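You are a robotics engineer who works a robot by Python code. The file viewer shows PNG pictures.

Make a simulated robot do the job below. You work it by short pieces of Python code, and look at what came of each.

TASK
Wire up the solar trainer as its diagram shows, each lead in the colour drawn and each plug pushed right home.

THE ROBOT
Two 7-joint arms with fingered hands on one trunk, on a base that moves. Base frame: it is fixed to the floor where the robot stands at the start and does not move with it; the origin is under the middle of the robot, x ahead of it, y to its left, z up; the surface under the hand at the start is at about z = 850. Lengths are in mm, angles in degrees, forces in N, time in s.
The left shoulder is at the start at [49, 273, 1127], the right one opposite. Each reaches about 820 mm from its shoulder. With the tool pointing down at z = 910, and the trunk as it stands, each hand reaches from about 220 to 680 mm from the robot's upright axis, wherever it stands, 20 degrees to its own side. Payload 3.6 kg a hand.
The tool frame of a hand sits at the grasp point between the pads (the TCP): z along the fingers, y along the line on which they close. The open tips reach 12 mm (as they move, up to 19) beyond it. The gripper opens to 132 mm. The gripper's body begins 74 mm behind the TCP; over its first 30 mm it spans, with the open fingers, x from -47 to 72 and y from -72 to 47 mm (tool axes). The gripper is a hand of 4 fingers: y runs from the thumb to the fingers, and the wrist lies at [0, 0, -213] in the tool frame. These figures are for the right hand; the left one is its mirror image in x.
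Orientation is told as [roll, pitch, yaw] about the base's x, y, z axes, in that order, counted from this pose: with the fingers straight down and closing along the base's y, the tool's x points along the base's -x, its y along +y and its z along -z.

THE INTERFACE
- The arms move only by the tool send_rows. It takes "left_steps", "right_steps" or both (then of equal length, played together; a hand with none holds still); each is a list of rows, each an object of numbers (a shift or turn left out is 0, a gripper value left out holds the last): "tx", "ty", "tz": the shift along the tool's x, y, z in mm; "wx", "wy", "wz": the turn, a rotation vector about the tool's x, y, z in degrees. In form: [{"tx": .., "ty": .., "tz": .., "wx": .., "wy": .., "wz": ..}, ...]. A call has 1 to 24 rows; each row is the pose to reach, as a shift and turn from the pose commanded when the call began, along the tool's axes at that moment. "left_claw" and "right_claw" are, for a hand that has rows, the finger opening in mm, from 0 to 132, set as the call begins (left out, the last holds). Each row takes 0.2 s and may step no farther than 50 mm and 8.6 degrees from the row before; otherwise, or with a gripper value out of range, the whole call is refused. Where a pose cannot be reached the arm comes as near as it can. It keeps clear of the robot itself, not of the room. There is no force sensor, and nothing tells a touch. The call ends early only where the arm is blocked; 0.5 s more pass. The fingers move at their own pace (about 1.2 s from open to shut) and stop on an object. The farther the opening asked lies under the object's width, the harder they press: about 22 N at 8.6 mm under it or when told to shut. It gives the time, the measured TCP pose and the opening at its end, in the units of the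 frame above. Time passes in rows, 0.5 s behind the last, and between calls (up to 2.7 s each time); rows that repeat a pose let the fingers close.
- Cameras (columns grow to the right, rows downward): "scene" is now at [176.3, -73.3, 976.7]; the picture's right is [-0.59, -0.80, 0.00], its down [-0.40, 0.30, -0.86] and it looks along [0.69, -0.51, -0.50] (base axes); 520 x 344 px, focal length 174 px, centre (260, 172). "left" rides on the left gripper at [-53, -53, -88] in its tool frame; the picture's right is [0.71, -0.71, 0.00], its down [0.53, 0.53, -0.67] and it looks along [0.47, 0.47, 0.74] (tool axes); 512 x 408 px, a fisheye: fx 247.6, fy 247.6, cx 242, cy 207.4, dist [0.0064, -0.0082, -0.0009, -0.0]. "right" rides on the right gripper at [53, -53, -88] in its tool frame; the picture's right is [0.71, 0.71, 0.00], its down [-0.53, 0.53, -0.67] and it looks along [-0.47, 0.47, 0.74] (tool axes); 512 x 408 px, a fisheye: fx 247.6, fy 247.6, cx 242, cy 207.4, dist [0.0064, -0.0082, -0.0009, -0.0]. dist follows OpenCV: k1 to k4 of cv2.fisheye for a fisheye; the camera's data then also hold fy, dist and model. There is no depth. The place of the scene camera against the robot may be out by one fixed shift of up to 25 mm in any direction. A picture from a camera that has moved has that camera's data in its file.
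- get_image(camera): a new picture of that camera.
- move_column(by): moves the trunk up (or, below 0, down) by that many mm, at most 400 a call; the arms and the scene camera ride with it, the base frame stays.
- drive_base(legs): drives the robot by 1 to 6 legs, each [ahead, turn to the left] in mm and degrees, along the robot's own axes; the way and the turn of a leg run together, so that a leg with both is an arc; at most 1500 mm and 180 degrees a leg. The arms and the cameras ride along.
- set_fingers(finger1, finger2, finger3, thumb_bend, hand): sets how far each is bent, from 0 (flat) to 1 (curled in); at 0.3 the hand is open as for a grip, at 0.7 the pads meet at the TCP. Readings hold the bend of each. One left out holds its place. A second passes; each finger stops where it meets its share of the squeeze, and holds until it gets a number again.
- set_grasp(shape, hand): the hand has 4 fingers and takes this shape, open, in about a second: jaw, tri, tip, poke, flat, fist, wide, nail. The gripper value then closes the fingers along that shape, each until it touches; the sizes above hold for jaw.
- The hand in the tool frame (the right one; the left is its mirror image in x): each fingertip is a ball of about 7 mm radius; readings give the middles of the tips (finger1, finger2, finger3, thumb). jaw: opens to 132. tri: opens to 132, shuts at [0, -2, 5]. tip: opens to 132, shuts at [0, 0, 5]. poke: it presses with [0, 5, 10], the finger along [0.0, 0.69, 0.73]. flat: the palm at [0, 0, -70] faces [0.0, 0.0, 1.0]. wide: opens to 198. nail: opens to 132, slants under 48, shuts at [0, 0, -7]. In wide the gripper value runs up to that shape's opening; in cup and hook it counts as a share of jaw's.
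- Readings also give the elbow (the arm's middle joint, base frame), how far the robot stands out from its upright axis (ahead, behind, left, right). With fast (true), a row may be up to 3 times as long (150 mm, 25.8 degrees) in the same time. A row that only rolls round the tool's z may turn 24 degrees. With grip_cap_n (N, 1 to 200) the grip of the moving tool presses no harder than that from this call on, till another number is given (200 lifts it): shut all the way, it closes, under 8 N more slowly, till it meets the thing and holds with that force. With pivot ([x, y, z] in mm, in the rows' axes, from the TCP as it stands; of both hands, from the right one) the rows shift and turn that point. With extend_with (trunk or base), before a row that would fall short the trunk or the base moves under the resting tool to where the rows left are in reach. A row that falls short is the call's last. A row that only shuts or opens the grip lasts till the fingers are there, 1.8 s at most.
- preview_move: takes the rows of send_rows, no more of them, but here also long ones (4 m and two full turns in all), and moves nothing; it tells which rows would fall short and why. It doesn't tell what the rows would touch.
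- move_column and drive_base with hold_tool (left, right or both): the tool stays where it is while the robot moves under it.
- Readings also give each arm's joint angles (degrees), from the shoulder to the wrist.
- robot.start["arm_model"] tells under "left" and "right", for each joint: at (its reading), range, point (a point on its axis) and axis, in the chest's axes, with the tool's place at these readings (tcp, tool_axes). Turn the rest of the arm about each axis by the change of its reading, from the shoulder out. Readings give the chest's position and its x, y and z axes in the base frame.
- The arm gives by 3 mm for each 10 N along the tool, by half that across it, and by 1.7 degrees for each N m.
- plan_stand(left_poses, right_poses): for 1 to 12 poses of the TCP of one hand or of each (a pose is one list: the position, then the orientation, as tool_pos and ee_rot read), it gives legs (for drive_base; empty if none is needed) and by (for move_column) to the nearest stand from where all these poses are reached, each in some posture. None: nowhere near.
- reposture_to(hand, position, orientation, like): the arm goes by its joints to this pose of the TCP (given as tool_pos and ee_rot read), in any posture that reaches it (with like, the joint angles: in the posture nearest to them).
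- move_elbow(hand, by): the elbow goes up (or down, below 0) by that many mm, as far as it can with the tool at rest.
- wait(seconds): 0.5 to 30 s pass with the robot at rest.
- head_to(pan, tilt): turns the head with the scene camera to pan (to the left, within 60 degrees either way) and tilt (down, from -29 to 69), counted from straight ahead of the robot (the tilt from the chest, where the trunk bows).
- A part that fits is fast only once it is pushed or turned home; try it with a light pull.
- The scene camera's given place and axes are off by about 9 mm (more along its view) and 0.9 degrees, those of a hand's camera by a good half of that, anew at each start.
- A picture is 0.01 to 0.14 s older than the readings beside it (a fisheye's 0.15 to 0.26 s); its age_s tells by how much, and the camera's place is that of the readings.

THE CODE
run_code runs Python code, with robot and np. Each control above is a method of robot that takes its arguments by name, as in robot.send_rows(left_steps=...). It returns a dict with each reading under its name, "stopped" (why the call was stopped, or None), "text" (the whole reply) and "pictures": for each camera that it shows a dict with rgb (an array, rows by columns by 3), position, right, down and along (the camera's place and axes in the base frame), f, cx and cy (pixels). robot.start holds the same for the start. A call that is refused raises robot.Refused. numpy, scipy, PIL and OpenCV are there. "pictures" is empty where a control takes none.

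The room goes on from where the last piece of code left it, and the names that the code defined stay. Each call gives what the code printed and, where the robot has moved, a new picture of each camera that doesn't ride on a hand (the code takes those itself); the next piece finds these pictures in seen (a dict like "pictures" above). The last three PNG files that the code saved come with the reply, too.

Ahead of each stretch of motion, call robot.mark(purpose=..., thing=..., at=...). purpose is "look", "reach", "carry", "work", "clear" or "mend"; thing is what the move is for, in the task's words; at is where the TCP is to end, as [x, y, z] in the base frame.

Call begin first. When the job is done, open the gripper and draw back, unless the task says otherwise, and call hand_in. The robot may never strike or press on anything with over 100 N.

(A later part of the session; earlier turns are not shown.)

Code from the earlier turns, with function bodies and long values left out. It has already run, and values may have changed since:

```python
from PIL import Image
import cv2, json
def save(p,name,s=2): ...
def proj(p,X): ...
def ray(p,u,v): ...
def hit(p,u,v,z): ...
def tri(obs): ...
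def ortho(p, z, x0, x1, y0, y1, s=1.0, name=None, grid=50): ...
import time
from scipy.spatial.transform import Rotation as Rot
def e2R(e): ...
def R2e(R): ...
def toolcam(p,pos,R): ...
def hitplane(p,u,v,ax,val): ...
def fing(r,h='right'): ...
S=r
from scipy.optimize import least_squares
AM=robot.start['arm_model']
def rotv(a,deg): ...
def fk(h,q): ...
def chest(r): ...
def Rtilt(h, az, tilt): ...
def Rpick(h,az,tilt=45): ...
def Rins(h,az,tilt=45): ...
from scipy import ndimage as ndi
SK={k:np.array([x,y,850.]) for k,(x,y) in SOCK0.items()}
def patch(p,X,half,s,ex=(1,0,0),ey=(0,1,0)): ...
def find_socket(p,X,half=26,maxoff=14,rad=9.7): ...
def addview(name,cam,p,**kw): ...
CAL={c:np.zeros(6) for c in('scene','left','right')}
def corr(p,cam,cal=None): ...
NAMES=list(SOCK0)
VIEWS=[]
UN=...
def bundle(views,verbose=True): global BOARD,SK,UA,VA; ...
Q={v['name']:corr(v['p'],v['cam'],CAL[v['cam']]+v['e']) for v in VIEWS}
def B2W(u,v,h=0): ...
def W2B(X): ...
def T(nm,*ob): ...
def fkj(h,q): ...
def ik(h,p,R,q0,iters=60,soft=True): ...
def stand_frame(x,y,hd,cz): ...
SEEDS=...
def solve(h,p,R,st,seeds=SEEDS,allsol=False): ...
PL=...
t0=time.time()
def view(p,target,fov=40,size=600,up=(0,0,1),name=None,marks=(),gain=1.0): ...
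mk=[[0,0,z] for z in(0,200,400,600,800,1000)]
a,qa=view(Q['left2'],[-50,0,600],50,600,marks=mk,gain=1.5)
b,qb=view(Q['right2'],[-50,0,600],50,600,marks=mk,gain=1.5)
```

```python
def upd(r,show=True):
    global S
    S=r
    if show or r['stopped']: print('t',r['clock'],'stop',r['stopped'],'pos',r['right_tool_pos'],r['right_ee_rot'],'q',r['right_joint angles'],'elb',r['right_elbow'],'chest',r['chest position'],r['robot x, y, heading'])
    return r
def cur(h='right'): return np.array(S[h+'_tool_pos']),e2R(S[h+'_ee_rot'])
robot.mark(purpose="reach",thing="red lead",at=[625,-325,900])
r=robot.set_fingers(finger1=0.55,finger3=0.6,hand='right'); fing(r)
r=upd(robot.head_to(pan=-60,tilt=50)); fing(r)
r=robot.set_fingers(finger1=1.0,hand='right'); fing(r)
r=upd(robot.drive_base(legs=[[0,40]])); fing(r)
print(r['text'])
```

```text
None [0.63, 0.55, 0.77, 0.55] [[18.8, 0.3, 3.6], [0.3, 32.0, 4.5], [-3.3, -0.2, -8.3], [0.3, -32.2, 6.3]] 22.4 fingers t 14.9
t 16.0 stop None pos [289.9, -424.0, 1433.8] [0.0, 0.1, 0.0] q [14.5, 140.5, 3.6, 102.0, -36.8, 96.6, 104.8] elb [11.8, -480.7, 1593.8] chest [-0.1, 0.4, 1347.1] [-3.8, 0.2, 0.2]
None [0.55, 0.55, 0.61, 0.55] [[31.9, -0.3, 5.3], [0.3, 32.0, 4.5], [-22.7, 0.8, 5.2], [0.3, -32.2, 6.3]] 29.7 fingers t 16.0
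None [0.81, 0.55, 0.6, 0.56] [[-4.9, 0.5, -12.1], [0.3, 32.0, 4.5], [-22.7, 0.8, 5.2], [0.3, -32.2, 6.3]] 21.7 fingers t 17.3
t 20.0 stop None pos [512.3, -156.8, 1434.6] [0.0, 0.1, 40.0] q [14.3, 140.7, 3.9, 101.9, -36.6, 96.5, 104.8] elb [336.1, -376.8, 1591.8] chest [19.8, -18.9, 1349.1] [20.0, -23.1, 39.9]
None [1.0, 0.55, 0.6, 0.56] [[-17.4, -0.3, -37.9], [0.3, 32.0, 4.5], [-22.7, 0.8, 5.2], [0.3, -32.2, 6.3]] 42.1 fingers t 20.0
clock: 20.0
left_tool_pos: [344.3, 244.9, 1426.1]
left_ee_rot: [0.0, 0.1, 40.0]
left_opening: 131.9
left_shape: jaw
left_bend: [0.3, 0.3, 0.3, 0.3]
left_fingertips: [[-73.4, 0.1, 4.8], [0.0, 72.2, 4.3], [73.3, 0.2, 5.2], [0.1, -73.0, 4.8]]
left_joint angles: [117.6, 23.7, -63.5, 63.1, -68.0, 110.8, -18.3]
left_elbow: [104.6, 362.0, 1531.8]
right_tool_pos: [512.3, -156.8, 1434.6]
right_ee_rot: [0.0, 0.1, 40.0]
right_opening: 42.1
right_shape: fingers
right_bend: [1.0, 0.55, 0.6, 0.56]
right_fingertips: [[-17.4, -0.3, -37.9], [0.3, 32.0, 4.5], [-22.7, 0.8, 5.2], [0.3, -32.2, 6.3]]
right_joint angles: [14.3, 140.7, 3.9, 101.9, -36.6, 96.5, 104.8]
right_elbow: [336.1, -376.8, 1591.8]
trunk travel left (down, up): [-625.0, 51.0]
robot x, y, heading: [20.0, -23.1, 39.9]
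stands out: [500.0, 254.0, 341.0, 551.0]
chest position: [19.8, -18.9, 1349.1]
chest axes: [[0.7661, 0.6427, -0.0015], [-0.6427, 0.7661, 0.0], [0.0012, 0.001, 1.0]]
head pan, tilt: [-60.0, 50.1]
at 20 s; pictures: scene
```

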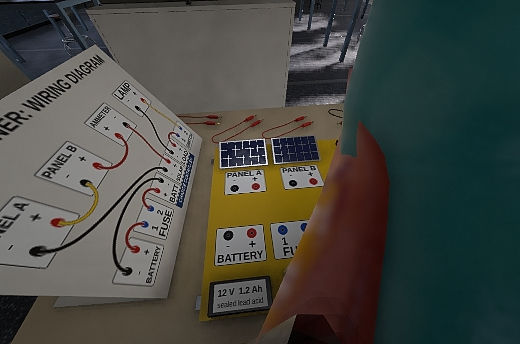

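```python
from scipy.spatial.transform import Slerp
from scipy.interpolate import PchipInterpolator
CMD=[None]
def sync(): CMD[0]=cur()
def plan(wps,step=40,astep=7,start=None,ease=True):
    # smooth path through waypoints [(pos,R)], returns sampled poses (one a row)
    p0,R0_=start or CMD[0]; ps=[np.array(p0,float)]+[np.array(w[0],float) for w in wps]; Rs=[R0_]+[w[1] for w in wps]
    L=[0]
    for i in range(1,len(ps)):
        L.append(L[-1]+max(np.linalg.norm(ps[i]-ps[i-1])/step,np.degrees(Rot.from_matrix(Rs[i]@Rs[i-1].T).magnitude())/astep,1e-3))
    L=np.array(L); f=PchipInterpolator(L,np.array(ps)); sl=Slerp(L,Rot.from_matrix(Rs))
    s=np.linspace(0,L[-1],400); Pp=f(s); Rr=sl(s)
    d=np.maximum(np.linalg.norm(np.diff(Pp,axis=0),axis=1)/step,np.degrees((Rr[1:]*Rr[:-1].inv()).magnitude())/astep)+1e-9
    D=np.r_[0,np.cumsum(d)]; n=max(1,int(np.ceil(D[-1]+(1.2 if ease and D[-1]>1.5 else 0)-1e-3)))
    w=np.ones(n)
    if ease and n>=3: w[0]=0.5; w[-1]=0.3 if n>3 else 0.5
    t=np.interp(np.cumsum(w)/w.sum()*D[-1],D,s); t=np.minimum(t,L[-1])
    return [(f(x),sl(x).as_matrix()) for x in t]
def torows(poses,base):
    p0,R0_=base; rows=[]
    for p,R in poses:
        t=R0_.T@(p-p0); w=np.degrees(Rot.from_matrix(R0_.T@R).as_rotvec())
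        rows.append(dict(zip(('tx','ty','tz','wx','wy','wz'),[round(float(x),3) for x in np.r_[t,w]])))
    return rows
def preview(wps):
    poses=plan(wps); idx=np.unique(np.linspace(0,len(poses)-1,min(24,len(poses))).round().astype(int))
    r=robot.preview_move(right_steps=torows([poses[i] for i in idx],CMD[0])); print(len(poses),'rows;',r['text']); return r
def go(wps,step=40,astep=7,show=True,**kw):
    poses=plan(wps,step,astep); n=len(poses); k=int(np.ceil(n/24)); m=int(np.ceil(n/k))
    for i in range(0,n,m):
        ch=poses[i:i+m]
        r=robot.send_rows(right_steps=torows(ch,CMD[0]),**kw); upd(r,show and i+m>=n)
        CMD[0]=ch[-1]
        if r['stopped']:
            print(r['text']); sync(); raise RuntimeError('stopped')
    p,R=cur(); e=p-CMD[0][0]; a=np.degrees(Rot.from_matrix(R@CMD[0][1].T).as_rotvec())
    if show: print('  meas-cmd',e.round(1),a.round(1))
    return r
def snap(cam='right'):
    p=robot.get_image(camera=cam)['pictures'][cam]; q=corr(p,cam); q['raw']=p; q['cam']=cam; return q
def track(wps,q0=None):
    # my own arm model along a path
    c,C=chest(S); q=np.array(q0 if q0 is not None else S['right_joint angles']); out=[]
    for p,R in plan(wps):
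        q,e,pts=ik('right',C.T@(p-c),C.T@R,q,25); out.append((q,e,c+C@pts[3]))
    print('max err',max(o[1] for o in out).round(1),'end q',out[-1][0].round(),'elbow',out[-1][2].round()); return out
GP=np.array([0,0,6.])
def tcp_for(G,R): return np.asarray(G,float)-R@GP
r=robot.set_fingers(finger3=1.0,finger2=0.62,thumb_bend=0.62,hand='right'); fing(r); upd(r); sync()
Rp=Rpick('right',-85)
W=[(tcp_for([590,-330,832+150],Rp),Rp)]
preview(W+[(tcp_for([590,-330,832],Rp),Rp)]); track(W+[(tcp_for([590,-330,832],Rp),Rp)]);
```

```text
None [1.0, 0.62, 0.86, 0.62] [[-16.8, 0.1, -38.9], [-0.4, 19.7, 4.5], [11.5, 0.3, -16.9], [0.2, -20.4, 5.2]] 37.0 fingers t 21.5
t 21.5 stop None pos [511.9, -156.9, 1434.1] [0.0, 0.0, 40.0] q [14.5, 140.6, 3.7, 102.2, -36.6, 96.4, 104.9] elb [335.3, -377.8, 1595.4] chest [19.8, -18.8, 1349.1] [20.0, -23.1, 39.9]
18 rows; every row is in reach
right fingertips at the last pose, as now bent (base frame): [[587.0, -287.0, 852.0], [571.0, -332.0, 833.0], [590.0, -322.0, 856.0], [610.0, -329.0, 832.0]]
max err 195.2 end q [ -64.  143.   -1.  115. -107.   28.   89.] elbow [ 481. -289. 1488.]
at 21 s; pictures: scene
```

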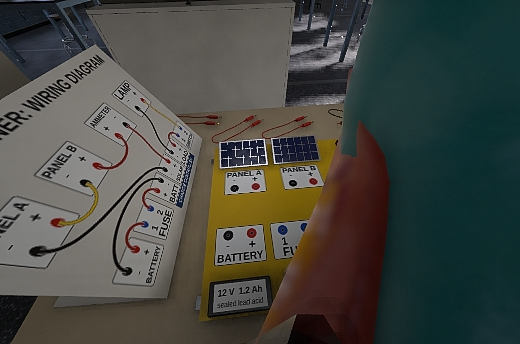

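```python
robot.mark(purpose="reach",thing="red lead plug",at=[583,-322,836])
go([(tcp_for([585,-325,832+110],Rp),Rp)]); fing(S)
A1=snap(); save(A1,'a.png')
ortho(A1,831,500,680,-420,-220,5,'b.png',grid=20);
```

```text
t 24.4 stop None pos [568.5, -286.7, 1052.8] [-4.4, 35.7, 80.9] q [-66.8, 146.3, 17.3, 107.6, -79.2, 58.6, 83.4] elb [486.8, -266.8, 1484.3] chest [19.8, -20.2, 1347.1] [20.0, -23.1, 39.9]
  meas-cmd [-16.1  34.1 106.6] [  9.2  -3.7 -11.2]
None [1.0, 0.62, 0.88, 0.63] [[-17.0, 0.3, -41.0], [-0.4, 19.7, 4.5], [11.5, -0.3, -20.0], [-0.6, -17.2, 4.2]] 36.4 fingers t 24.4
at 24 s; pictures: scene, a.png, b.png
```

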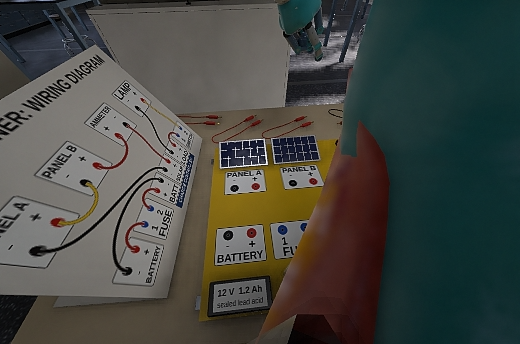

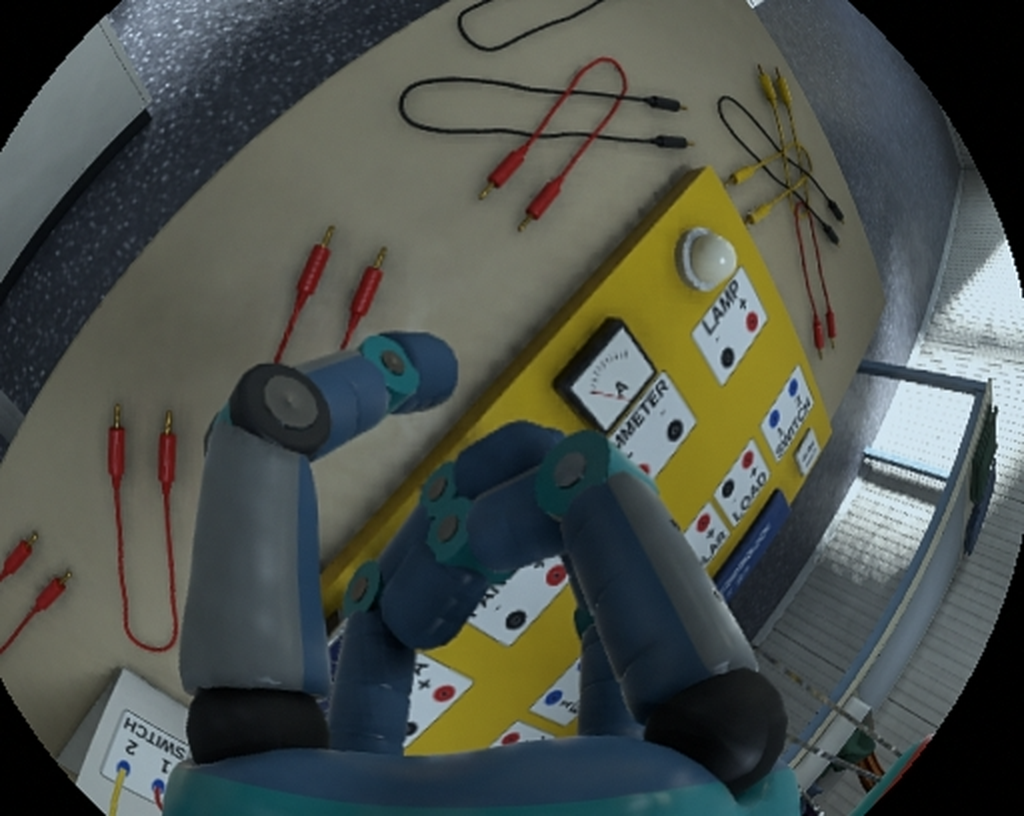

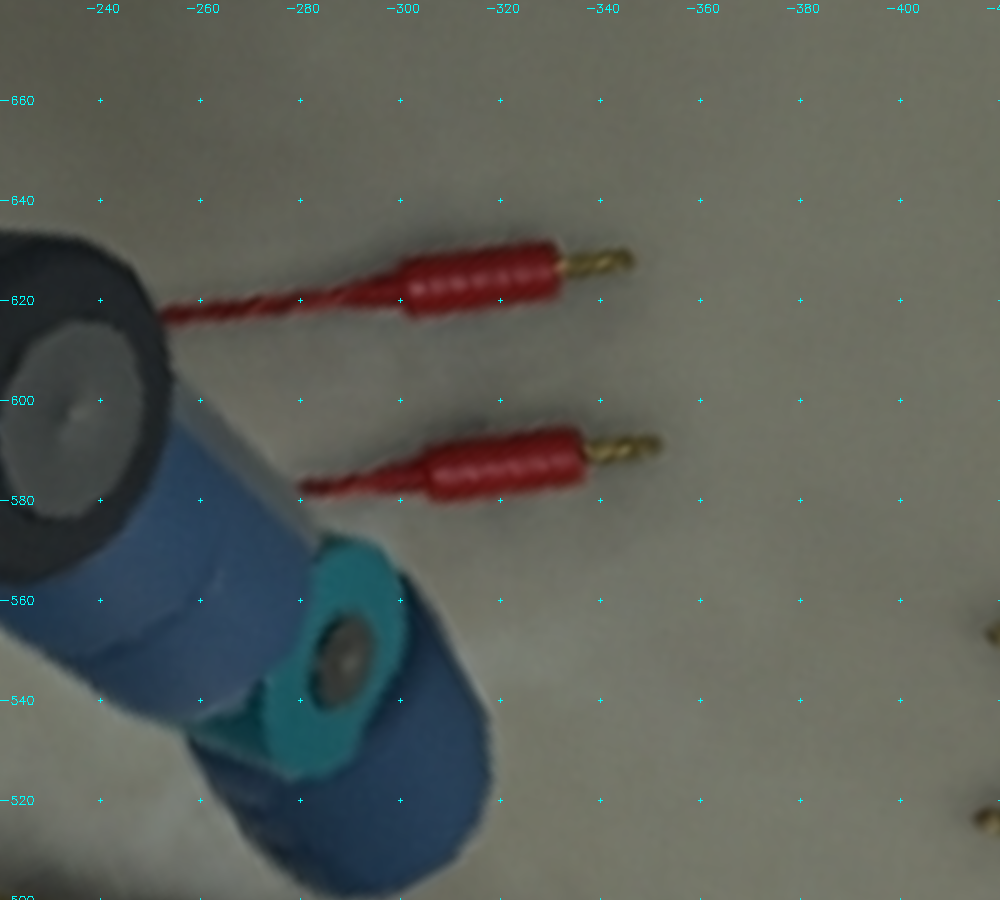

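```python
print(S['text'][:400]); print(S['text'][-300:])
def sols(p,R,n=40,seed=0,chestf=None):
    c,C=chestf or chest(S); rng=np.random.default_rng(seed); lo,hi=np.array(AM['right']['range']).T; out=[]
    for i in range(n):
        q,e,pts=ik('right',C.T@(p-c),C.T@R,lo+(hi-lo)*(0.1+0.8*rng.random(7)),50)
        if e<1: out.append((q.round(),(c+C@pts[3]).round()))
    out.sort(key=lambda o:o[1][2]); return out
for o in sols(tcp_for([585,-325,832+60],Rp),Rp): print(*o)
```

```text
clock: 24.4
left_tool_pos: [343.5, 243.4, 1427.2]
left_ee_rot: [0.0, 0.0, 40.0]
left_opening: 131.9
left_shape: jaw
left_bend: [0.3, 0.3, 0.3, 0.3]
left_fingertips: [[-73.4, 0.1, 4.8], [0.0, 72.2, 4.3], [73.3, 0.2, 5.2], [0.1, -73.0, 4.8]]
left_joint angles: [117.6, 23.7, -63.5, 63.2, -68.0, 110.8, -18.2]
left_elbow: [104.6, 362.0, 1531.8]
right_tool_pos: [568.5, -286.7, 1052.8]
right_ee_rot: [-4.
z of: [90.0, -250.0]
trunk travel left (down, up): [-625.0, 51.0]
robot x, y, heading: [20.0, -23.1, 39.9]
stands out: [499.0, 260.0, 341.0, 606.0]
chest position: [19.8, -20.2, 1347.1]
chest axes: [[0.766, 0.6428, -0.0009], [-0.6428, 0.766, 0.0], [0.0007, 0.0006, 1.0]]
head pan, tilt: [-60.0, 50.1]
[ 13.  -4.  47.  90. 124.  88. -10.] [ 282. -162. 1048.]
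[ 15.  -6.  51.  90. 121.  86. -11.] [ 283. -148. 1051.]
[ 19.  -9.  58.  90. -63. -81. 166.] [ 286. -125. 1058.]
[ 20.  -9.  59.  90. -64. -80. 166.] [ 286. -123. 1059.]
[ 20.  -9.  59.  90. -64. -80. 166.] [ 286. -123. 1059.]
[ 20.  -9.  59.  90. -64. -80. 166.] [ 287. -121. 1060.]
[ 28. -13.  72.  90. -71. -72. 162.] [ 296.  -86. 1076.]
[  -1.   29.    3.   89.  -11. -111. -156.] [ 331. -329. 1077.]
[ 37. -15.  85.  90. 102.  64. -20.] [ 311.  -55. 1098.]
[ 50. -14. 105.  90. -88. -51. 158.] [ 341.  -21. 1136.]
[ 51. -13. 107.  90.  91.  49. -22.] [ 344.  -18. 1140.]
[ 52. -13. 108.  90.  91.  49. -22.] [ 346.  -17. 1142.]
[ 52. -13. 108.  90.  90.  48. -22.] [ 347.  -16. 1143.]
[ 56. -12. 114.  90. -93. -44. 158.] [ 358.  -10. 1156.]
[ 57. -11. 115.  90.  86.  44. -22.] [ 360.   -8. 1160.]
[ 57. -11. 116.  90. -95. -43. 158.] [ 362.   -7. 1162.]
[ 61.  -9. 123.  90.  80.  38. -21.] [ 376.   -2. 1178.]
[ 62.  -8. 124.  90.  79.  37. -21.] [ 379.   -2. 1181.]
[ 65.  -6. 130.  90.  74.  33. -19.] [3.910e+02 1.000e+00 1.195e+03]
[ 66.  -6. 130.  90.  73.  33. -19.] [3.930e+02 1.000e+00 1.196e+03]
[  21.   68.  -60.   90. -133.   95.   69.] [ 467. -371. 1228.]
[  21.   68.  -61.   90.   47.  -95. -111.] [ 467. -371. 1228.]
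[  22.   68.  -62.   90.   48.  -95. -110.] [ 469. -370. 1230.]
[  23.   69.  -63.   90. -131.   94.   70.] [ 471. -369. 1233.]
[  31.   71.  -76.   90. -126.   89.   74.] [ 487. -355. 1254.]
[  32.   71.  -77.   90. -125.   89.   75.] [ 488. -354. 1255.]
[  39.   71.  -88.   90. -121.   85.   77.] [ 499. -341. 1269.]
[  55.   70. -112.   90. -113.   74.   83.] [ 521. -303. 1299.]
[  56.   69. -114.   90. -112.   74.   83.] [ 522. -300. 1301.]
[  58.   69. -117.   90. -111.   72.   84.] [ 525. -295. 1304.]
at 24 s; pictures: none, as the robot has not moved
```

```python
print(S['text']); print(list(S.keys()))
sync()
preview([(tcp_for([586,-318,832+70],Rp),Rp)])
```

```text
clock: 24.4
left_tool_pos: [343.5, 243.4, 1427.2]
left_ee_rot: [0.0, 0.0, 40.0]
left_opening: 131.9
left_shape: jaw
left_bend: [0.3, 0.3, 0.3, 0.3]
left_fingertips: [[-73.4, 0.1, 4.8], [0.0, 72.2, 4.3], [73.3, 0.2, 5.2], [0.1, -73.0, 4.8]]
left_joint angles: [117.6, 23.7, -63.5, 63.2, -68.0, 110.8, -18.2]
left_elbow: [104.6, 362.0, 1531.8]
right_tool_pos: [568.5, -286.7, 1052.8]
right_ee_rot: [-4.4, 35.7, 80.9]
right_opening: 36.4
right_shape: fingers
right_bend: [1.0, 0.62, 0.88, 0.63]
right_fingertips: [[-17.0, 0.3, -41.0], [-0.4, 19.7, 4.5], [11.5, -0.3, -20.0], [-0.6, -17.2, 4.2]]
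right_joint angles: [-66.8, 146.3, 17.3, 107.6, -79.2, 58.6, 83.4]
right_elbow: [486.8, -266.8, 1484.3]
right hand out of reach, approached as far as the arm can: row 12 (row 12: joint 1, 2 at its end (1 is at the shoulder); short by 25.0 mm and 3.0 degrees)
right joints allow a turn about the tool's z of: [90.0, -250.0]
trunk travel left (down, up): [-625.0, 51.0]
robot x, y, heading: [20.0, -23.1, 39.9]
stands out: [499.0, 260.0, 341.0, 606.0]
chest position: [19.8, -20.2, 1347.1]
chest axes: [[0.766, 0.6428, -0.0009], [-0.6428, 0.766, 0.0], [0.0007, 0.0006, 1.0]]
head pan, tilt: [-60.0, 50.1]
['stopped', 'text', 'clock', 'left_tool_pos', 'left_ee_rot', 'left_opening', 'left_shape', 'left_bend', 'left_fingertips', 'left_joint angles', 'left_elbow', 'right_tool_pos', 'right_ee_rot', 'right_opening', 'right_shape', 'right_bend', 'right_fingertips', 'right_joint angles', 'right_elbow', 'right hand out of reach, approached as far as the arm can', "right joints allow a turn about the tool's z of", 'trunk travel left (down, up)', 'robot x, y, heading', 'stands out', 'chest position', 'chest axes', 'head pan, tilt', 'pictures']
5 rows; right hand would fall short: row 1, 2, 3, 4, 5 (row 1: joint 1, 2 at its end (1 is at the shoulder); short by 19.0 mm and 2.0 degrees; another posture of the arm reaches the last pose; with extend_with the robot looks for a place from which the rows are in reach)
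right fingertips at the last pose, as now bent (base frame): [[584.0, -273.0, 922.0], [568.0, -319.0, 902.0], [587.0, -308.0, 928.0], [605.0, -315.0, 903.0]]
at 24 s; pictures: scene
```

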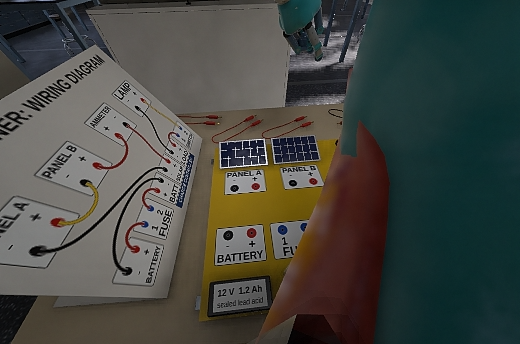

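```python
def simjoint(p,R,like,n=10):
    c,C=chest(S); q1,e,pts=ik('right',C.T@(p-c),C.T@R,like,60); q0=np.array(S['right_joint angles']); print('target q',q1.round(),round(e,1))
    for t in np.linspace(0,1,n):
        tp,Rr,pts=fk('right',q0+(q1-q0)*t); print(round(t,2),(c+C@tp).round(),'elb',(c+C@pts[3]).round(),'wr',(c+C@pts[5]).round())
    return q1
pT=tcp_for([586,-318,832+130],Rp)
qT=simjoint(pT,Rp,[40,75,-80,105,-120,85,75])
```

```text
target q [  48.   80.  -92.  102. -116.   89.   78.] 0.0
0.0 [ 568. -288. 1054.] elb [ 486. -267. 1482.] wr [ 572. -163. 1226.]
0.11 [ 600. -350. 1098.] elb [ 466. -312. 1505.] wr [ 595. -217. 1264.]
0.22 [ 606. -405. 1120.] elb [ 446. -356. 1510.] wr [ 604. -269. 1283.]
0.33 [ 596. -447. 1117.] elb [ 431. -396. 1496.] wr [ 603. -310. 1280.]
0.44 [ 580. -468. 1093.] elb [ 423. -426. 1469.] wr [ 598. -334. 1258.]
0.56 [ 565. -466. 1057.] elb [ 425. -442. 1433.] wr [ 593. -336. 1223.]
0.67 [ 556. -445. 1019.] elb [ 436. -443. 1395.] wr [ 589. -316. 1185.]
0.78 [ 556. -408.  988.] elb [ 456. -427. 1361.] wr [ 585. -275. 1151.]
0.89 [ 565. -363.  969.] elb [ 480. -396. 1336.] wr [ 580. -222. 1128.]
1.0 [ 586. -314.  966.] elb [ 505. -353. 1325.] wr [ 572. -164. 1117.]
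at 24 s; pictures: none, as the robot has not moved
```

```python
def go(wps,step=40,astep=7,show=True,**kw):
    poses=plan(wps,step,astep); n=len(poses); k=int(np.ceil(n/24)); m=int(np.ceil(n/k))
    for i in range(0,n,m):
        ch=poses[i:i+m]
        r=robot.send_rows(right_steps=torows(ch,CMD[0]),**kw); upd(r,show and i+m>=n)
        CMD[0]=ch[-1]
        odd=[l for l in r['text'].split('\n') if 'out of reach' in l or 'short' in l or 'blocked' in l]
        if r['stopped'] or odd:
            print(odd); upd(r); sync(); raise RuntimeError('stopped')
    p,R=cur(); e=p-CMD[0][0]; a=np.degrees(Rot.from_matrix(R@CMD[0][1].T).as_rotvec())
    if show: print('  meas-cmd',e.round(1),a.round(1))
    return r
Rp=Rpick('right',-83)
pT=tcp_for([586,-316,832+120],Rp)
upd(robot.reposture_to(hand='right',position=list(pT.round(1)),orientation=list(R2e(Rp).round(2)),like=list(qT.round(1))))
CMD[0]=(pT,Rp); print(cur()[0]-pT, R2e(Rp))
A2=snap(); save(A2,'a.png')
ortho(A2,831,540,660,-380,-240,7,'b.png',grid=20);
```

```text
t 28.5 stop None pos [585.1, -311.0, 956.6] [0.2, 45.3, 97.3] q [44.8, 79.0, -89.3, 101.7, -119.1, 89.2, 77.5] elb [504.2, -355.3, 1318.7] chest [19.1, -19.6, 1349.5] [20.0, -23.1, 39.9]
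[-0.38295217  0.78898331  0.35735931] [ 0. 45. 97.]
at 29 s; pictures: scene, a.png, b.png
```

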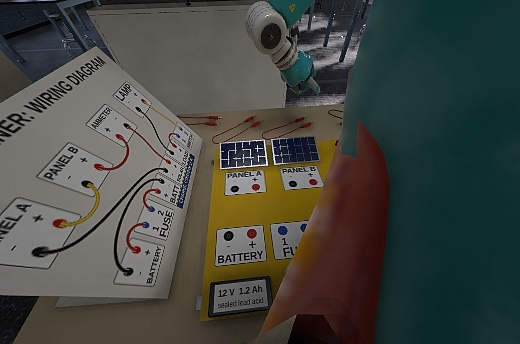

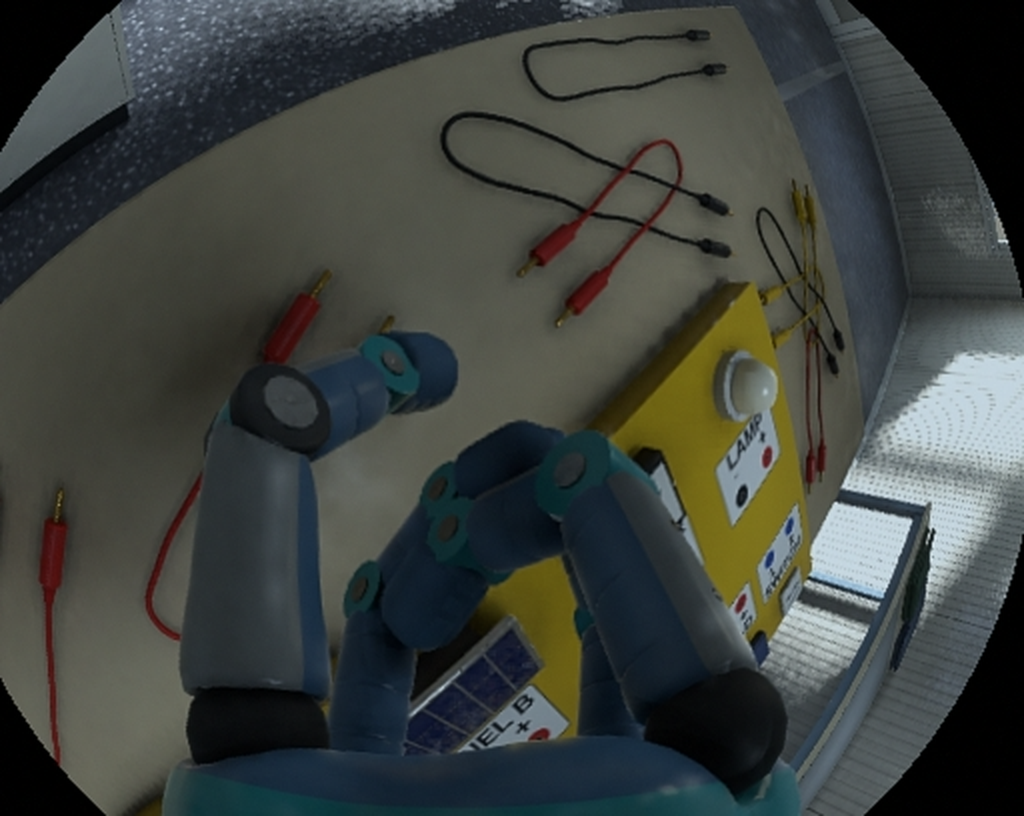

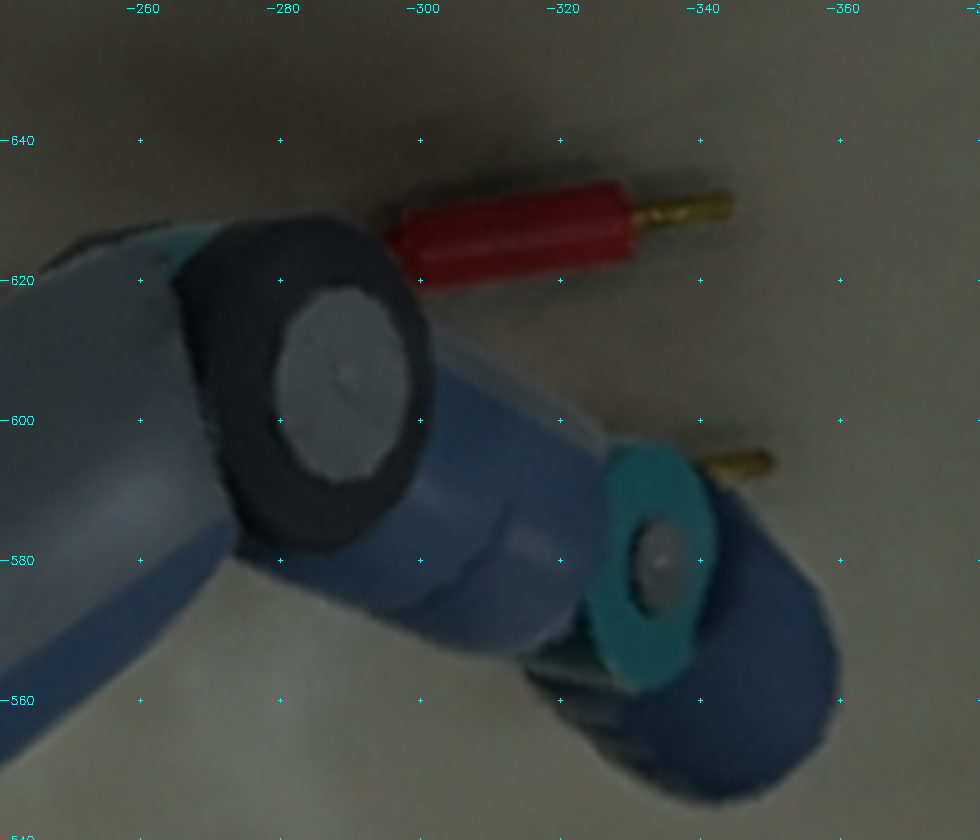

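```python
print(addview('A1','right',A1['raw'],maxoff=6).keys(),addview('A2','right',A2['raw'],maxoff=6).keys())
VIEWS=[v for v in VIEWS if len(v['ob'])>=2]
bundle(VIEWS,2)
Q={v['name']:corr(v['p'],v['cam'],CAL[v['cam']]+v['e']) for v in VIEWS}
if 'A2' not in Q: Q['A2']=corr(A2['raw'],'right')
ims=[]
for z in (827,833):
    ims.append(np.hstack([ortho(Q[n],z,490,560,-480,-400,5,grid=20) for n in('right','A1','A2')]))
Image.fromarray(np.clip(np.vstack(ims)*1.5,0,255).astype(np.uint8)).save('a.png')
# plane sweep on plugs
def sweep(qs,x0,x1,y0,y1,zs):
    out=[]
    for z in zs:
        fs=[]
        for q in qs:
            im=ortho(q,z,x0,x1,y0,y1,2,grid=0).astype(float); f=(im[...,0]-im[...,1])/(im.sum(2)+30); f=ndi.gaussian_filter(f,1); f-=f.mean(); fs.append(f/np.linalg.norm(f))
        out.append(np.mean([np.sum(fs[i]*fs[j]) for i in range(len(fs)) for j in range(i)]))
    return zs[int(np.argmax(out))],round(max(out),3)
zs=np.arange(820,840,0.25)
for pr in (('right','A1'),('right','A2'),('A1','A2'),('right2','A2'),('right','A1','A2')):
    print(pr,sweep([Q[n] for n in pr],495,560,-480,-410,zs),sweep([Q[n] for n in pr],640,710,-200,-130,zs))
```

```text
dict_keys([]) dict_keys([])
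board [302.62  16.81 852.65 -14.9 ]
scene [ 2.56  0.37 -8.67 -0.89 -0.17  0.79]
left [-1.24  1.62 -0.39 -0.05  0.18 -0.02]
right [-3.03 -2.21  0.96  0.03  0.07  0.52]
scene 20 rms px 0.09 [-0.51 -0.87 -0.7  -0.03 -0.02  0.01]
left 12 rms px 0.03 [-0.18  0.29  0.13 -0.06 -0.01 -0.01]
right 19 rms px 0.05 [ 0.09 -0.11  0.32 -0.01  0.03  0.03]
scene2 20 rms px 0.04 [ 0.67  0.89  0.21 -0.03  0.01  0.05]
left2 18 rms px 0.03 [ 0.12 -0.2  -0.15  0.06  0.02  0.01]
right2 20 rms px 0.04 [-0.24 -0.01 -0.27  0.01 -0.02  0.  ]
Traceback (most recent call last):
  File "code27", line 9, in <module>
    ims.append(np.hstack([ortho(Q[n],z,490,560,-480,-400,5,grid=20) for n in('right','A1','A2')]))
                                ~^^^
KeyError: 'A1'
at 29 s; pictures: none, as the robot has not moved
```

```python
def bview(q,u0,u1,v0,v1,s=2,h=0,name=None,gain=None,grid=50,socks=True):
    # top view in board axes: right=+u, up=+v
    uu,vv=np.meshgrid(u0+np.arange(int((u1-u0)*s))/s, v1-np.arange(int((v1-v0)*s))/s)
    X=BOARD[:3]+uu[...,None]*UA+vv[...,None]*VA+[0,0,h]; uv=proj(q,X).astype(np.float32)
    im=cv2.remap(q['rgb'],uv[...,0],uv[...,1],cv2.INTER_CUBIC)
    g=gain or min(2.5,230/max(np.percentile(im.max(2),97),1)); im=np.clip(im*float(g),0,255).astype(np.uint8)
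    px=lambda u,v:(int(round((u-u0)*s)),int(round((v1-v)*s)))
    if socks:
        for k,(u,v) in UN.items(): cv2.drawMarker(im,px(u,v),(0,255,0),0,5,1)
    if grid:
        for u in np.arange(np.ceil(u0/grid)*grid,u1,grid):
            cv2.putText(im,str(int(u)),(px(u,0)[0]-12,11),0,0.38,(0,255,255),1)
            for v in np.arange(np.ceil(v0/grid)*grid,v1,grid): cv2.circle(im,px(u,v),1,(0,255,255),-1)
        for v in np.arange(np.ceil(v0/grid)*grid,v1,grid): cv2.putText(im,str(int(v)),(1,px(0,v)[1]+4),0,0.38,(0,255,255),1)
    if name: Image.fromarray(im).save(name)
    return im
Image.fromarray(np.hstack([bview(corr(a['raw'],'right'),280,560,-40,160,2.2) for a in(A1,A2)])).save('a.png')
```

```text
at 29 s; pictures: a.png
```

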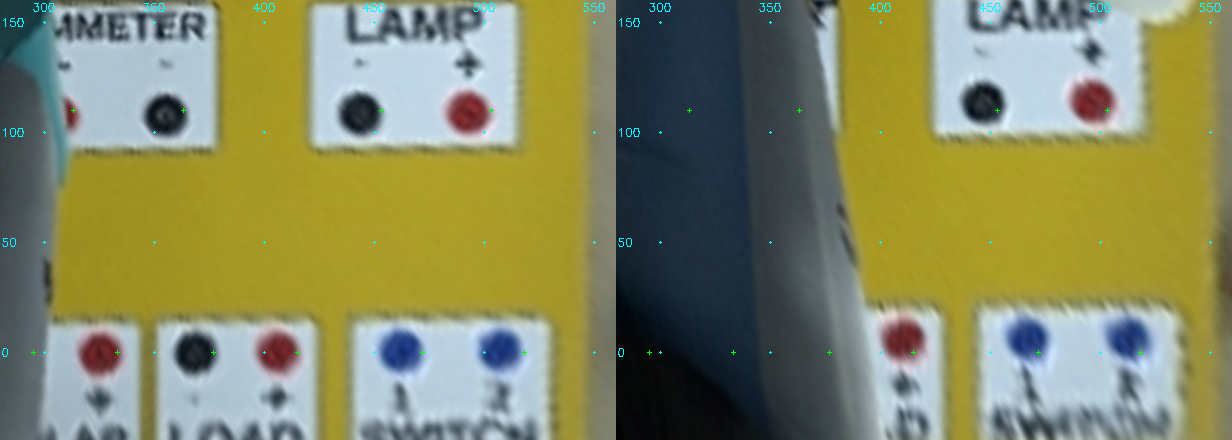

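```python
for v in VIEWS: v['stand']=0
STAND=1; BOARDS={0:BOARD.copy(),1:BOARD.copy()}
def setboard(b):
    global BOARD,UA,VA,SK
    BOARD=np.array(b,float); a=np.radians(b[3]); VA=np.array([np.cos(a),np.sin(a),0]); UA=np.array([np.sin(a),-np.cos(a),0])
    SK={k:BOARD[:3]+UA*UN[k][0]+VA*UN[k][1] for k in NAMES}
USED=set()
def addview(name,cam,p,**kw):
    ob={}; q=corr(p,cam)
    for k,X in SK.items():
        if k in USED: continue
        f=find_socket(q,X,**kw)
        if f is not None: ob[k]=f[0]
    VIEWS[:]=[v for v in VIEWS if v['name']!=name]
    if len(ob)>=2: VIEWS.append(dict(name=name,cam=cam,p=p,ob=ob,stand=STAND))
    return list(ob)
def bundle(views,verbose=True):
    from scipy.sparse import lil_matrix
    cams=list(CAL); sts=sorted({v['stand'] for v in views}); n0=19+3*len(sts)
    def unpack(x):
        cal={c:x[1+6*i:7+6*i] for i,c in enumerate(cams)}
        bs={s:np.array([x[19+3*i],x[20+3*i],x[0],x[21+3*i]]) for i,s in enumerate(sts)}
        return bs,cal,x[n0:].reshape(-1,6)
    def res(x,split=False):
        bs,cal,e=unpack(x); out=[]
        for v,ei in zip(views,e):
            b=bs[v['stand']]; a=np.radians(b[3]); V=np.array([np.cos(a),np.sin(a),0]); U=np.array([np.sin(a),-np.cos(a),0])
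            q=corr(v['p'],v['cam'],cal[v['cam']]+ei); uv=np.array([UN[k] for k in v['ob']],float)
            out.append((proj(q,b[:3]+uv[:,:1]*U+uv[:,1:]*V)-np.array(list(v['ob'].values()))).ravel()/0.15)
        if split: return out
        for c in cams: out.append(cal[c]/(np.array([8,8,8,.7,.7,.7]) if c=='scene' else np.array([3,3,3,.4,.4,.4])))
        for v,ei in zip(views,e): out.append(ei/(np.array([2,2,2,.2,.2,.2]) if v['cam']=='scene' else np.array([.7,.7,.7,.1,.1,.1])))
        return np.concatenate(out)
    x0=np.r_[BOARD[2],np.concatenate([CAL[c] for c in cams]),np.concatenate([BOARDS[s][[0,1,3]] for s in sts]),np.concatenate([v.get('e',np.zeros(6)) for v in views])]
    s=least_squares(res,x0,loss='soft_l1',f_scale=2,max_nfev=40)
    bs,cal,e=unpack(s.x); BOARDS.update(bs); setboard(BOARDS[STAND])
    for c in cams: CAL[c]=cal[c].copy()
    for v,ei in zip(views,e): v['e']=ei
    if verbose:
        print('boards',{k:b.round(2).tolist() for k,b in bs.items() if k>=STAND-1}); print('right',CAL['right'].round(2),'scene',CAL['scene'].round(2))
        if verbose>1:
            for v,o_,ei in list(zip(views,res(s.x,True),e))[-verbose*3:]: print(v['name'],len(v['ob']),'rms px',(0.15*np.sqrt(np.mean(o_**2))).round(2),ei.round(2))
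def QV(name):
    v=[v for v in VIEWS if v['name']==name][0]; return corr(v['p'],v['cam'],CAL[v['cam']]+v['e'])
print(addview('A1','right',A1['raw'],maxoff=14),addview('A2','right',A2['raw'],maxoff=14),addview('s3','scene',seen['scene'],maxoff=14))
bundle(VIEWS,3)
```

```text
['F1', 'SOLAR+', 'LOAD-', 'LOAD+', 'SW1', 'SW2', 'A+', 'B-', 'AM-', 'L-', 'L+'] ['LOAD+', 'SW1', 'SW2', 'L-', 'L+'] ['BATTERY-', 'BATTERY+', 'F1', 'A-', 'A+', 'B-', 'B+']
boards {0: [298.41, 17.01, 851.42, -14.7], 1: [295.78, 17.74, 851.42, -14.37]}
right [-1.79 -4.4   0.61  0.03  0.28  0.41] scene [  4.46   3.49 -10.07  -0.95  -0.38   0.6 ]
scene 20 rms px 0.09 [ 0.13 -1.45 -1.25  0.02  0.01  0.09]
left 12 rms px 0.03 [-0.09  0.36  0.26 -0.07 -0.   -0.01]
right 19 rms px 0.05 [ 0.15 -0.04  0.58 -0.01 -0.    0.01]
scene2 20 rms px 0.04 [1.96 0.19 1.07 0.03 0.08 0.08]
left2 18 rms px 0.03 [ 0.13 -0.22 -0.13  0.06  0.02  0.  ]
right2 20 rms px 0.04 [-0.33 -0.01 -0.07  0.01 -0.07 -0.02]
A1 11 rms px 0.05 [-0.05 -1.04 -0.41  0.21  0.17 -0.13]
A2 5 rms px 0.13 [ 0.14  0.79 -0.04 -0.2  -0.05  0.18]
s3 7 rms px 0.03 [-1.77  1.47 -0.37 -0.11 -0.13 -0.13]
at 29 s; pictures: none, as the robot has not moved
```

```python
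Q={v['name']:QV(v['name']) for v in VIEWS}
def bsweep(names,u0,u1,v0,v1,hs):
    out=[]
    for h in hs:
        fs=[]
        for n in names:
            v=[v for v in VIEWS if v['name']==n][0]; setboard(BOARDS[v['stand']])
            im=bview(Q[n],u0,u1,v0,v1,2,h,gain=1,grid=0,socks=False).astype(float); f=(im[...,0]-im[...,1])/(im.sum(2)+30); f=ndi.gaussian_filter(f,1); f-=f.mean(); fs.append(f/np.linalg.norm(f))
        out.append(np.mean([np.sum(fs[i]*fs[j]) for i in range(len(fs)) for j in range(i)]))
    setboard(BOARDS[STAND])
    return hs[int(np.argmax(out))],round(max(out),3)
hs=np.arange(-32,-12,0.25)
for pr in (('right','A1'),('right','A2'),('A1','A2'),('right2','A2'),('right2','A1'),('right','scene2'),('right','A1','A2')):
    print(pr,bsweep([*pr],365,440,300,375,hs),bsweep([*pr],45,120,385,455,hs))
Image.fromarray(np.hstack([bview(Q[n],200,320,330,440,5,-21,grid=20) for n in('A1','A2')])).save('a.png')
```

```text
('right', 'A1') (np.float64(-22.75), np.float64(0.954)) (np.float64(-23.5), np.float64(0.897))
('right', 'A2') (np.float64(-24.75), np.float64(0.929)) (np.float64(-25.25), np.float64(0.554))
('A1', 'A2') (np.float64(-32.0), np.float64(0.972)) (np.float64(-12.25), np.float64(0.597))
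('right2', 'A2') (np.float64(-25.0), np.float64(0.927)) (np.float64(-24.5), np.float64(0.602))
('right2', 'A1') (np.float64(-22.25), np.float64(0.954)) (np.float64(-22.0), np.float64(0.913))
('right', 'scene2') (np.float64(-26.0), np.float64(0.929)) (np.float64(-24.0), np.float64(0.917))
('right', 'A1', 'A2') (np.float64(-24.0), np.float64(0.899)) (np.float64(-24.0), np.float64(0.672))
at 29 s; pictures: a.png
```

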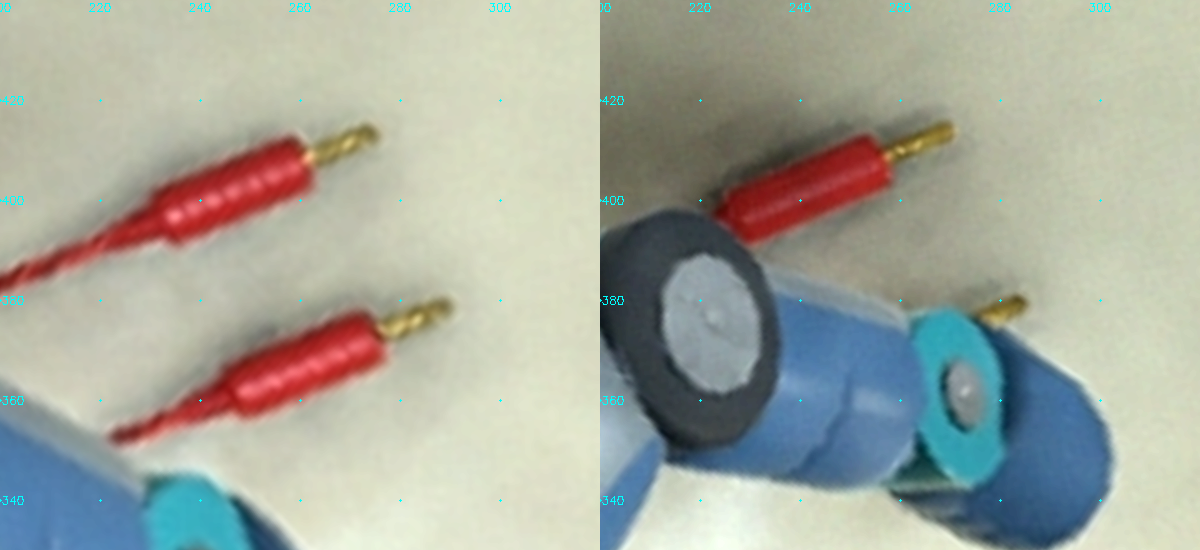

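```python
from scipy.optimize import minimize
DIM=dict(lp=15.,lb=32.,rb=5.8,rp=2.0)
def sil(cam,tip,d,D=None):
    # silhouette points and outward normals of a plug; d points toward the pin tip
    D=D or DIM; lp,lb,rb,rp=D['lp'],D['lb'],D['rb'],D['rp']
    v=tip-d*25-cam; v/=np.linalg.norm(v); n=np.cross(d,v); n/=np.linalg.norm(n); m=np.cross(n,d)  # m: across, away from the camera
    if m@v<0: m=-m
    Pn=[];Nn=[];Wt=[]
    ax=d-(d@v)*v; ax/=np.linalg.norm(ax); fa=v@d   # fa>0: pin points away from the camera
    hid=max(0,fa)/np.sqrt(1-fa*fa)*rb
    for sg in(1,-1):
        for s in np.linspace(lp+2,lp+lb-2,10): Pn.append(tip-d*s+sg*rb*n); Nn.append(sg*n); Wt.append(1)
        for s in np.linspace(2.5,max(3,lp-hid-1.5),5): Pn.append(tip-d*s+sg*rp*n); Nn.append(sg*n); Wt.append(1)
    for a in(-.6,0,.6): Pn.append(tip-d*rp+rp*(np.cos(a)*ax+np.sin(a)*n)); Nn.append(np.cos(a)*ax+np.sin(a)*n); Wt.append(2)
    for s,sg in((lp,1),(lp+lb,-1)):
        mm=m*np.sign(m@ax*sg+1e-9)
        for a in((-.9,-.65,.65,.9) if sg>0 else(-1.0,-.8,.8,1.0)):
            Pn.append(tip-d*s+rb*(np.cos(a)*mm+np.sin(a)*n)); k=sg*ax*np.cos(a)+abs(fa)*np.sin(a)*n; Nn.append(k/np.linalg.norm(k)); Wt.append(1.5 if sg>0 else 1)
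    return np.array(Pn),np.array(Nn),np.array(Wt)
def feat(q,sig):
    key=('f',sig)
    if key not in q:
        f=np.sqrt(q['rgb'].astype(np.float32)+4); q[key]=cv2.GaussianBlur(f,(0,0),sig) if sig>0 else f
    return q[key]
def samp(f,uv): return np.stack([ndi.map_coordinates(f[...,c],[uv[:,1],uv[:,0]],order=1,mode='nearest') for c in range(3)],1)
def edge_score(q,tip,d,sig=0.5,D=None,mask=None,detail=False):
    Pn,Nn,Wt=sil(q['position'],tip,d,D); a=proj(q,Pn); b=proj(q,Pn+0.5*Nn); nn=(b-a); nn/=np.linalg.norm(nn,axis=1)[:,None]+1e-9
    dl=0.5+sig; f=feat(q,sig); df=samp(f,a-dl*nn)-samp(f,a+dl*nn)
    df=df-0.5*df.mean(1,keepdims=True)
    g=np.linalg.norm(df,axis=1)
    if mask is not None: Wt=Wt*(1-ndi.map_coordinates(mask,[a[:,1],a[:,0]],order=1,mode='nearest'))
    return (Wt*np.sqrt(g+0.05)).sum()
def hd2d(a): a=np.radians(a); return np.array([np.cos(a),np.sin(a),0])
def fit_lying(q,tipxy,az,z,rng=6,arng=10,mask=None,D=None,freez=False):
    best=[]; d0=hd2d(az); c0=np.r_[tipxy[:2],z]-28*d0
    def sc(x,sig):
        d=hd2d(x[2]*2); zz=z+(x[3]*3 if len(x)>3 else 0); c=np.r_[x[:2],z]
        if len(x)>3: c=q['position']+(c-q['position'])*(zz-q['position'][2])/(z-q['position'][2])
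        return -edge_score(q,c+28*d,d,sig,D,mask)
    for dx in np.arange(-rng,rng+.1,2):
        for dy in np.arange(-rng,rng+.1,2):
            for da in np.arange(-arng,arng+.1,5):
                x=np.array([c0[0]+dx,c0[1]+dy,(az+da)/2]); best.append((sc(x,1.0),x))
    best.sort(key=lambda t:t[0]); rs=[]
    for _,x in best[:5]:
        if freez: x=np.r_[x,0]
        r=minimize(sc,x,args=(0.4,),method='Nelder-Mead',options=dict(initial_simplex=x+np.vstack([0*x,np.eye(len(x))]),xatol=.02,fatol=.005)); rs.append((r.fun,r.x))
    f,x=min(rs,key=lambda t:t[0]); d=hd2d(x[2]*2); c=np.r_[x[:2],z]
    if freez: c=q['position']+(c-q['position'])*(z+3*x[3]-q['position'][2])/(z-q['position'][2])
    return c+28*d,x[2]*2,-f
def show_plug(q,tip,d,name=None,size=500,span=85,marks=(),up=None,center=None):
    c=tip-25*d if center is None else center; fov=2*np.degrees(np.arctan(span/2/np.linalg.norm(c-q['position'])))
    im,vq=view(q,c,fov,size,up=-d if up is None else up,marks=marks); g=min(2.5,235/max(np.percentile(im.max(2),97),1)); im=np.clip(im*float(g),0,255).astype(np.uint8)
    for u,v in proj(vq,sil(q['position'],tip,d)[0]): cv2.circle(im,(int(round(u)),int(round(v))),1,(0,255,255),-1)
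    if name: Image.fromarray(im).save(name)
    return im
ZT=828.
ims=[]
for n,a in(('A1',A1),('A2',A2)):
    q=corr(a['raw'],'right')
    for t0 in([[591,-355],[628,-350]] if n=='A1' else [[630,-348]]):
        t,az,f=fit_lying(q,t0,-83,ZT,rng=8); print(n,t.round(1),round(az,1),round(f,1)); ims.append(show_plug(q,t,hd2d(az),size=400))
        if t0[0]==591: tip0,az0=t,az
Image.fromarray(np.hstack(ims)).save('a.png')
```

```text
A1 [ 590.3 -354.9  828. ] -82.2 67.2
A1 [ 627.6 -349.5  828. ] -82.3 69.5
A2 [ 630.9 -348.   828. ] -81.3 57.4
at 29 s; pictures: a.png
```

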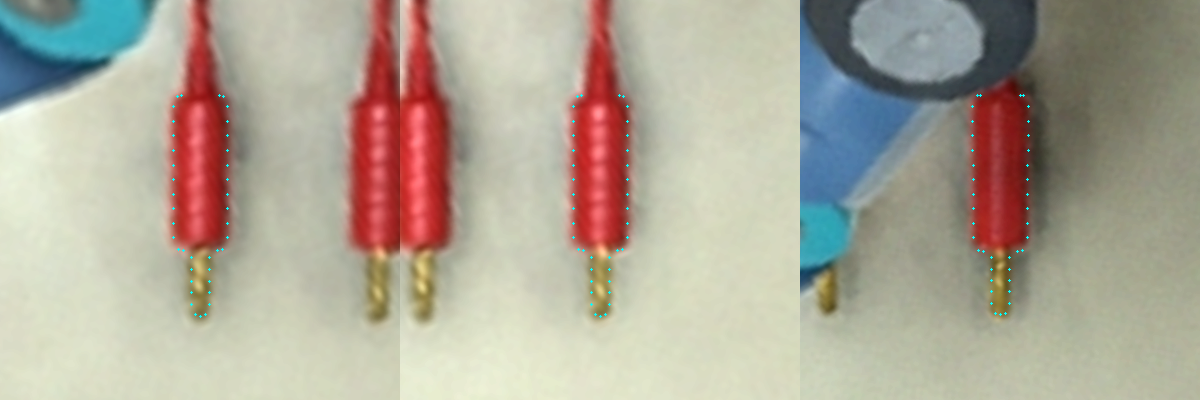

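```python
SG=38.
tip0=np.array([593,-353.7,ZT]); az0=-82
Rp=Rpick('right',az0); G=tip0-SG*hd2d(az0)
go([(tcp_for(G,Rp)-50*Rp[:,2],Rp)]); fing(S)
A3=snap(); save(A3,'a.png')
t,az,f=fit_lying(A3,tip0,az0,ZT); print(t.round(1),az,f)
t2,az2,f2=fit_lying(A3,tip0,az0,ZT,freez=True); print(t2.round(1),az2,f2)
Image.fromarray(np.hstack([show_plug(A3,t,hd2d(az)),show_plug(A3,t2,hd2d(az2))])).save('b.png')
```

```text
t 29.6 stop None pos [582.4, -277.2, 866.4] [-0.3, 45.2, 97.6] q [40.6, 62.9, -90.2, 85.0, -122.6, 85.2, 78.9] elb [501.2, -302.4, 1243.6] chest [19.1, -19.6, 1349.5] [20.0, -23.1, 39.9]
  meas-cmd [ 0.2 -0.3 -1.2] [-0.2 -0.2 -0.2]
None [1.0, 0.62, 0.88, 0.63] [[-17.0, 0.3, -41.0], [-0.4, 19.7, 4.5], [11.5, -0.3, -20.0], [-0.6, -17.2, 4.2]] 36.4 fingers t 29.6
[ 592.1 -343.6  828. ] -83.19249605600115 54.867558896541595
[ 587.8 -351.1  814.6] -82.15042322704114 61.16675412654877
at 30 s; pictures: scene, a.png, b.png
```

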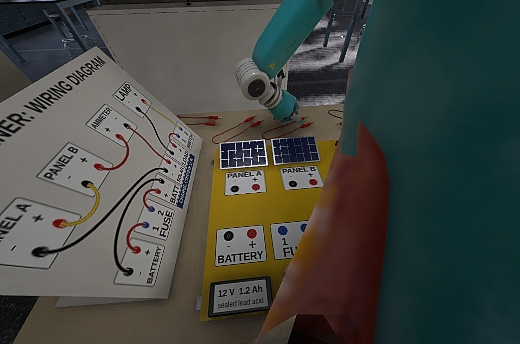

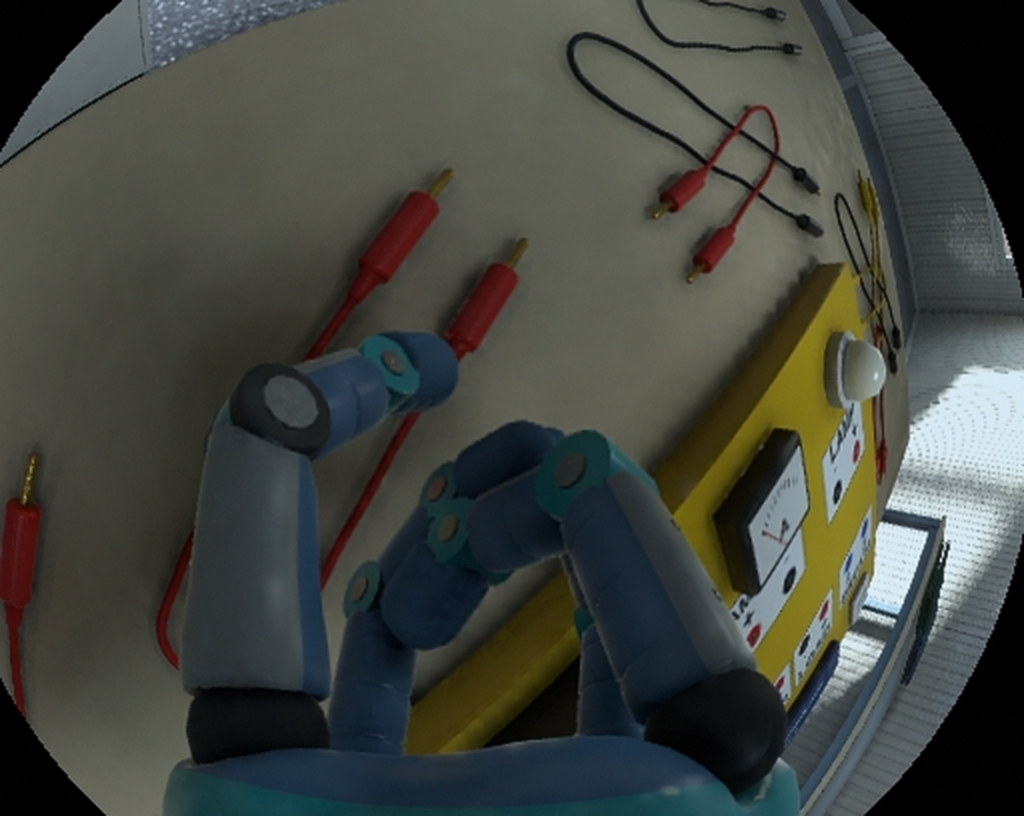

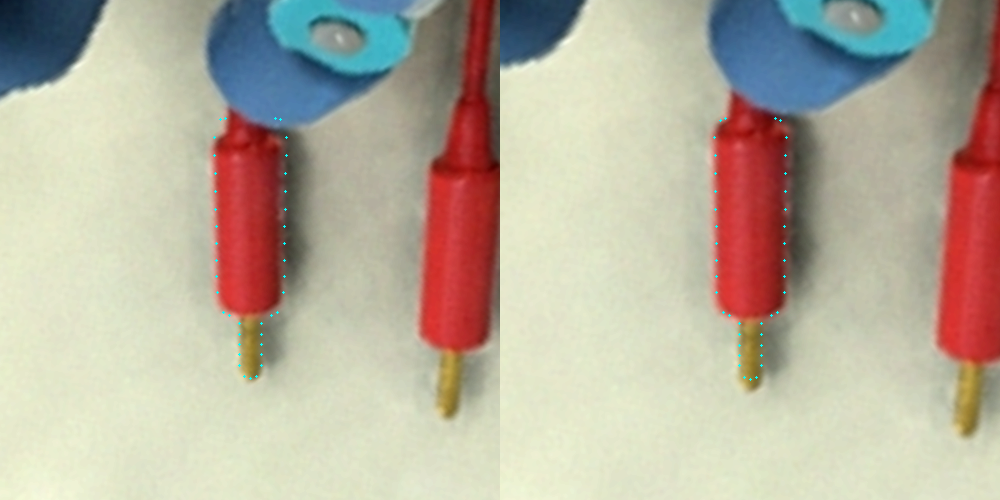

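```python
A3b=snap(); print(A3['raw']['position'],A3b['raw']['position'],A3['raw']['age_s'],A3b['raw']['age_s'])
t,az,f=fit_lying(A3b,tip0,az0,ZT); print(t.round(1),az,f)
t2,az2,f2=fit_lying(A3b,tip0,az0,ZT,freez=True); print(t2.round(1),az2,f2)
Image.fromarray(np.hstack([show_plug(A3b,t,hd2d(az)),show_plug(A3b,t2,hd2d(az2))])).save('b.png')
```

```text
[ 631.7 -244.2  968.5] [ 631.7 -244.2  968.5] 0.248 0.248
[ 592.1 -343.6  828. ] -83.14959518413951 54.72234731912613
[ 587.8 -351.2  814.5] -82.07302528409127 60.962374448776245
at 30 s; pictures: b.png
```

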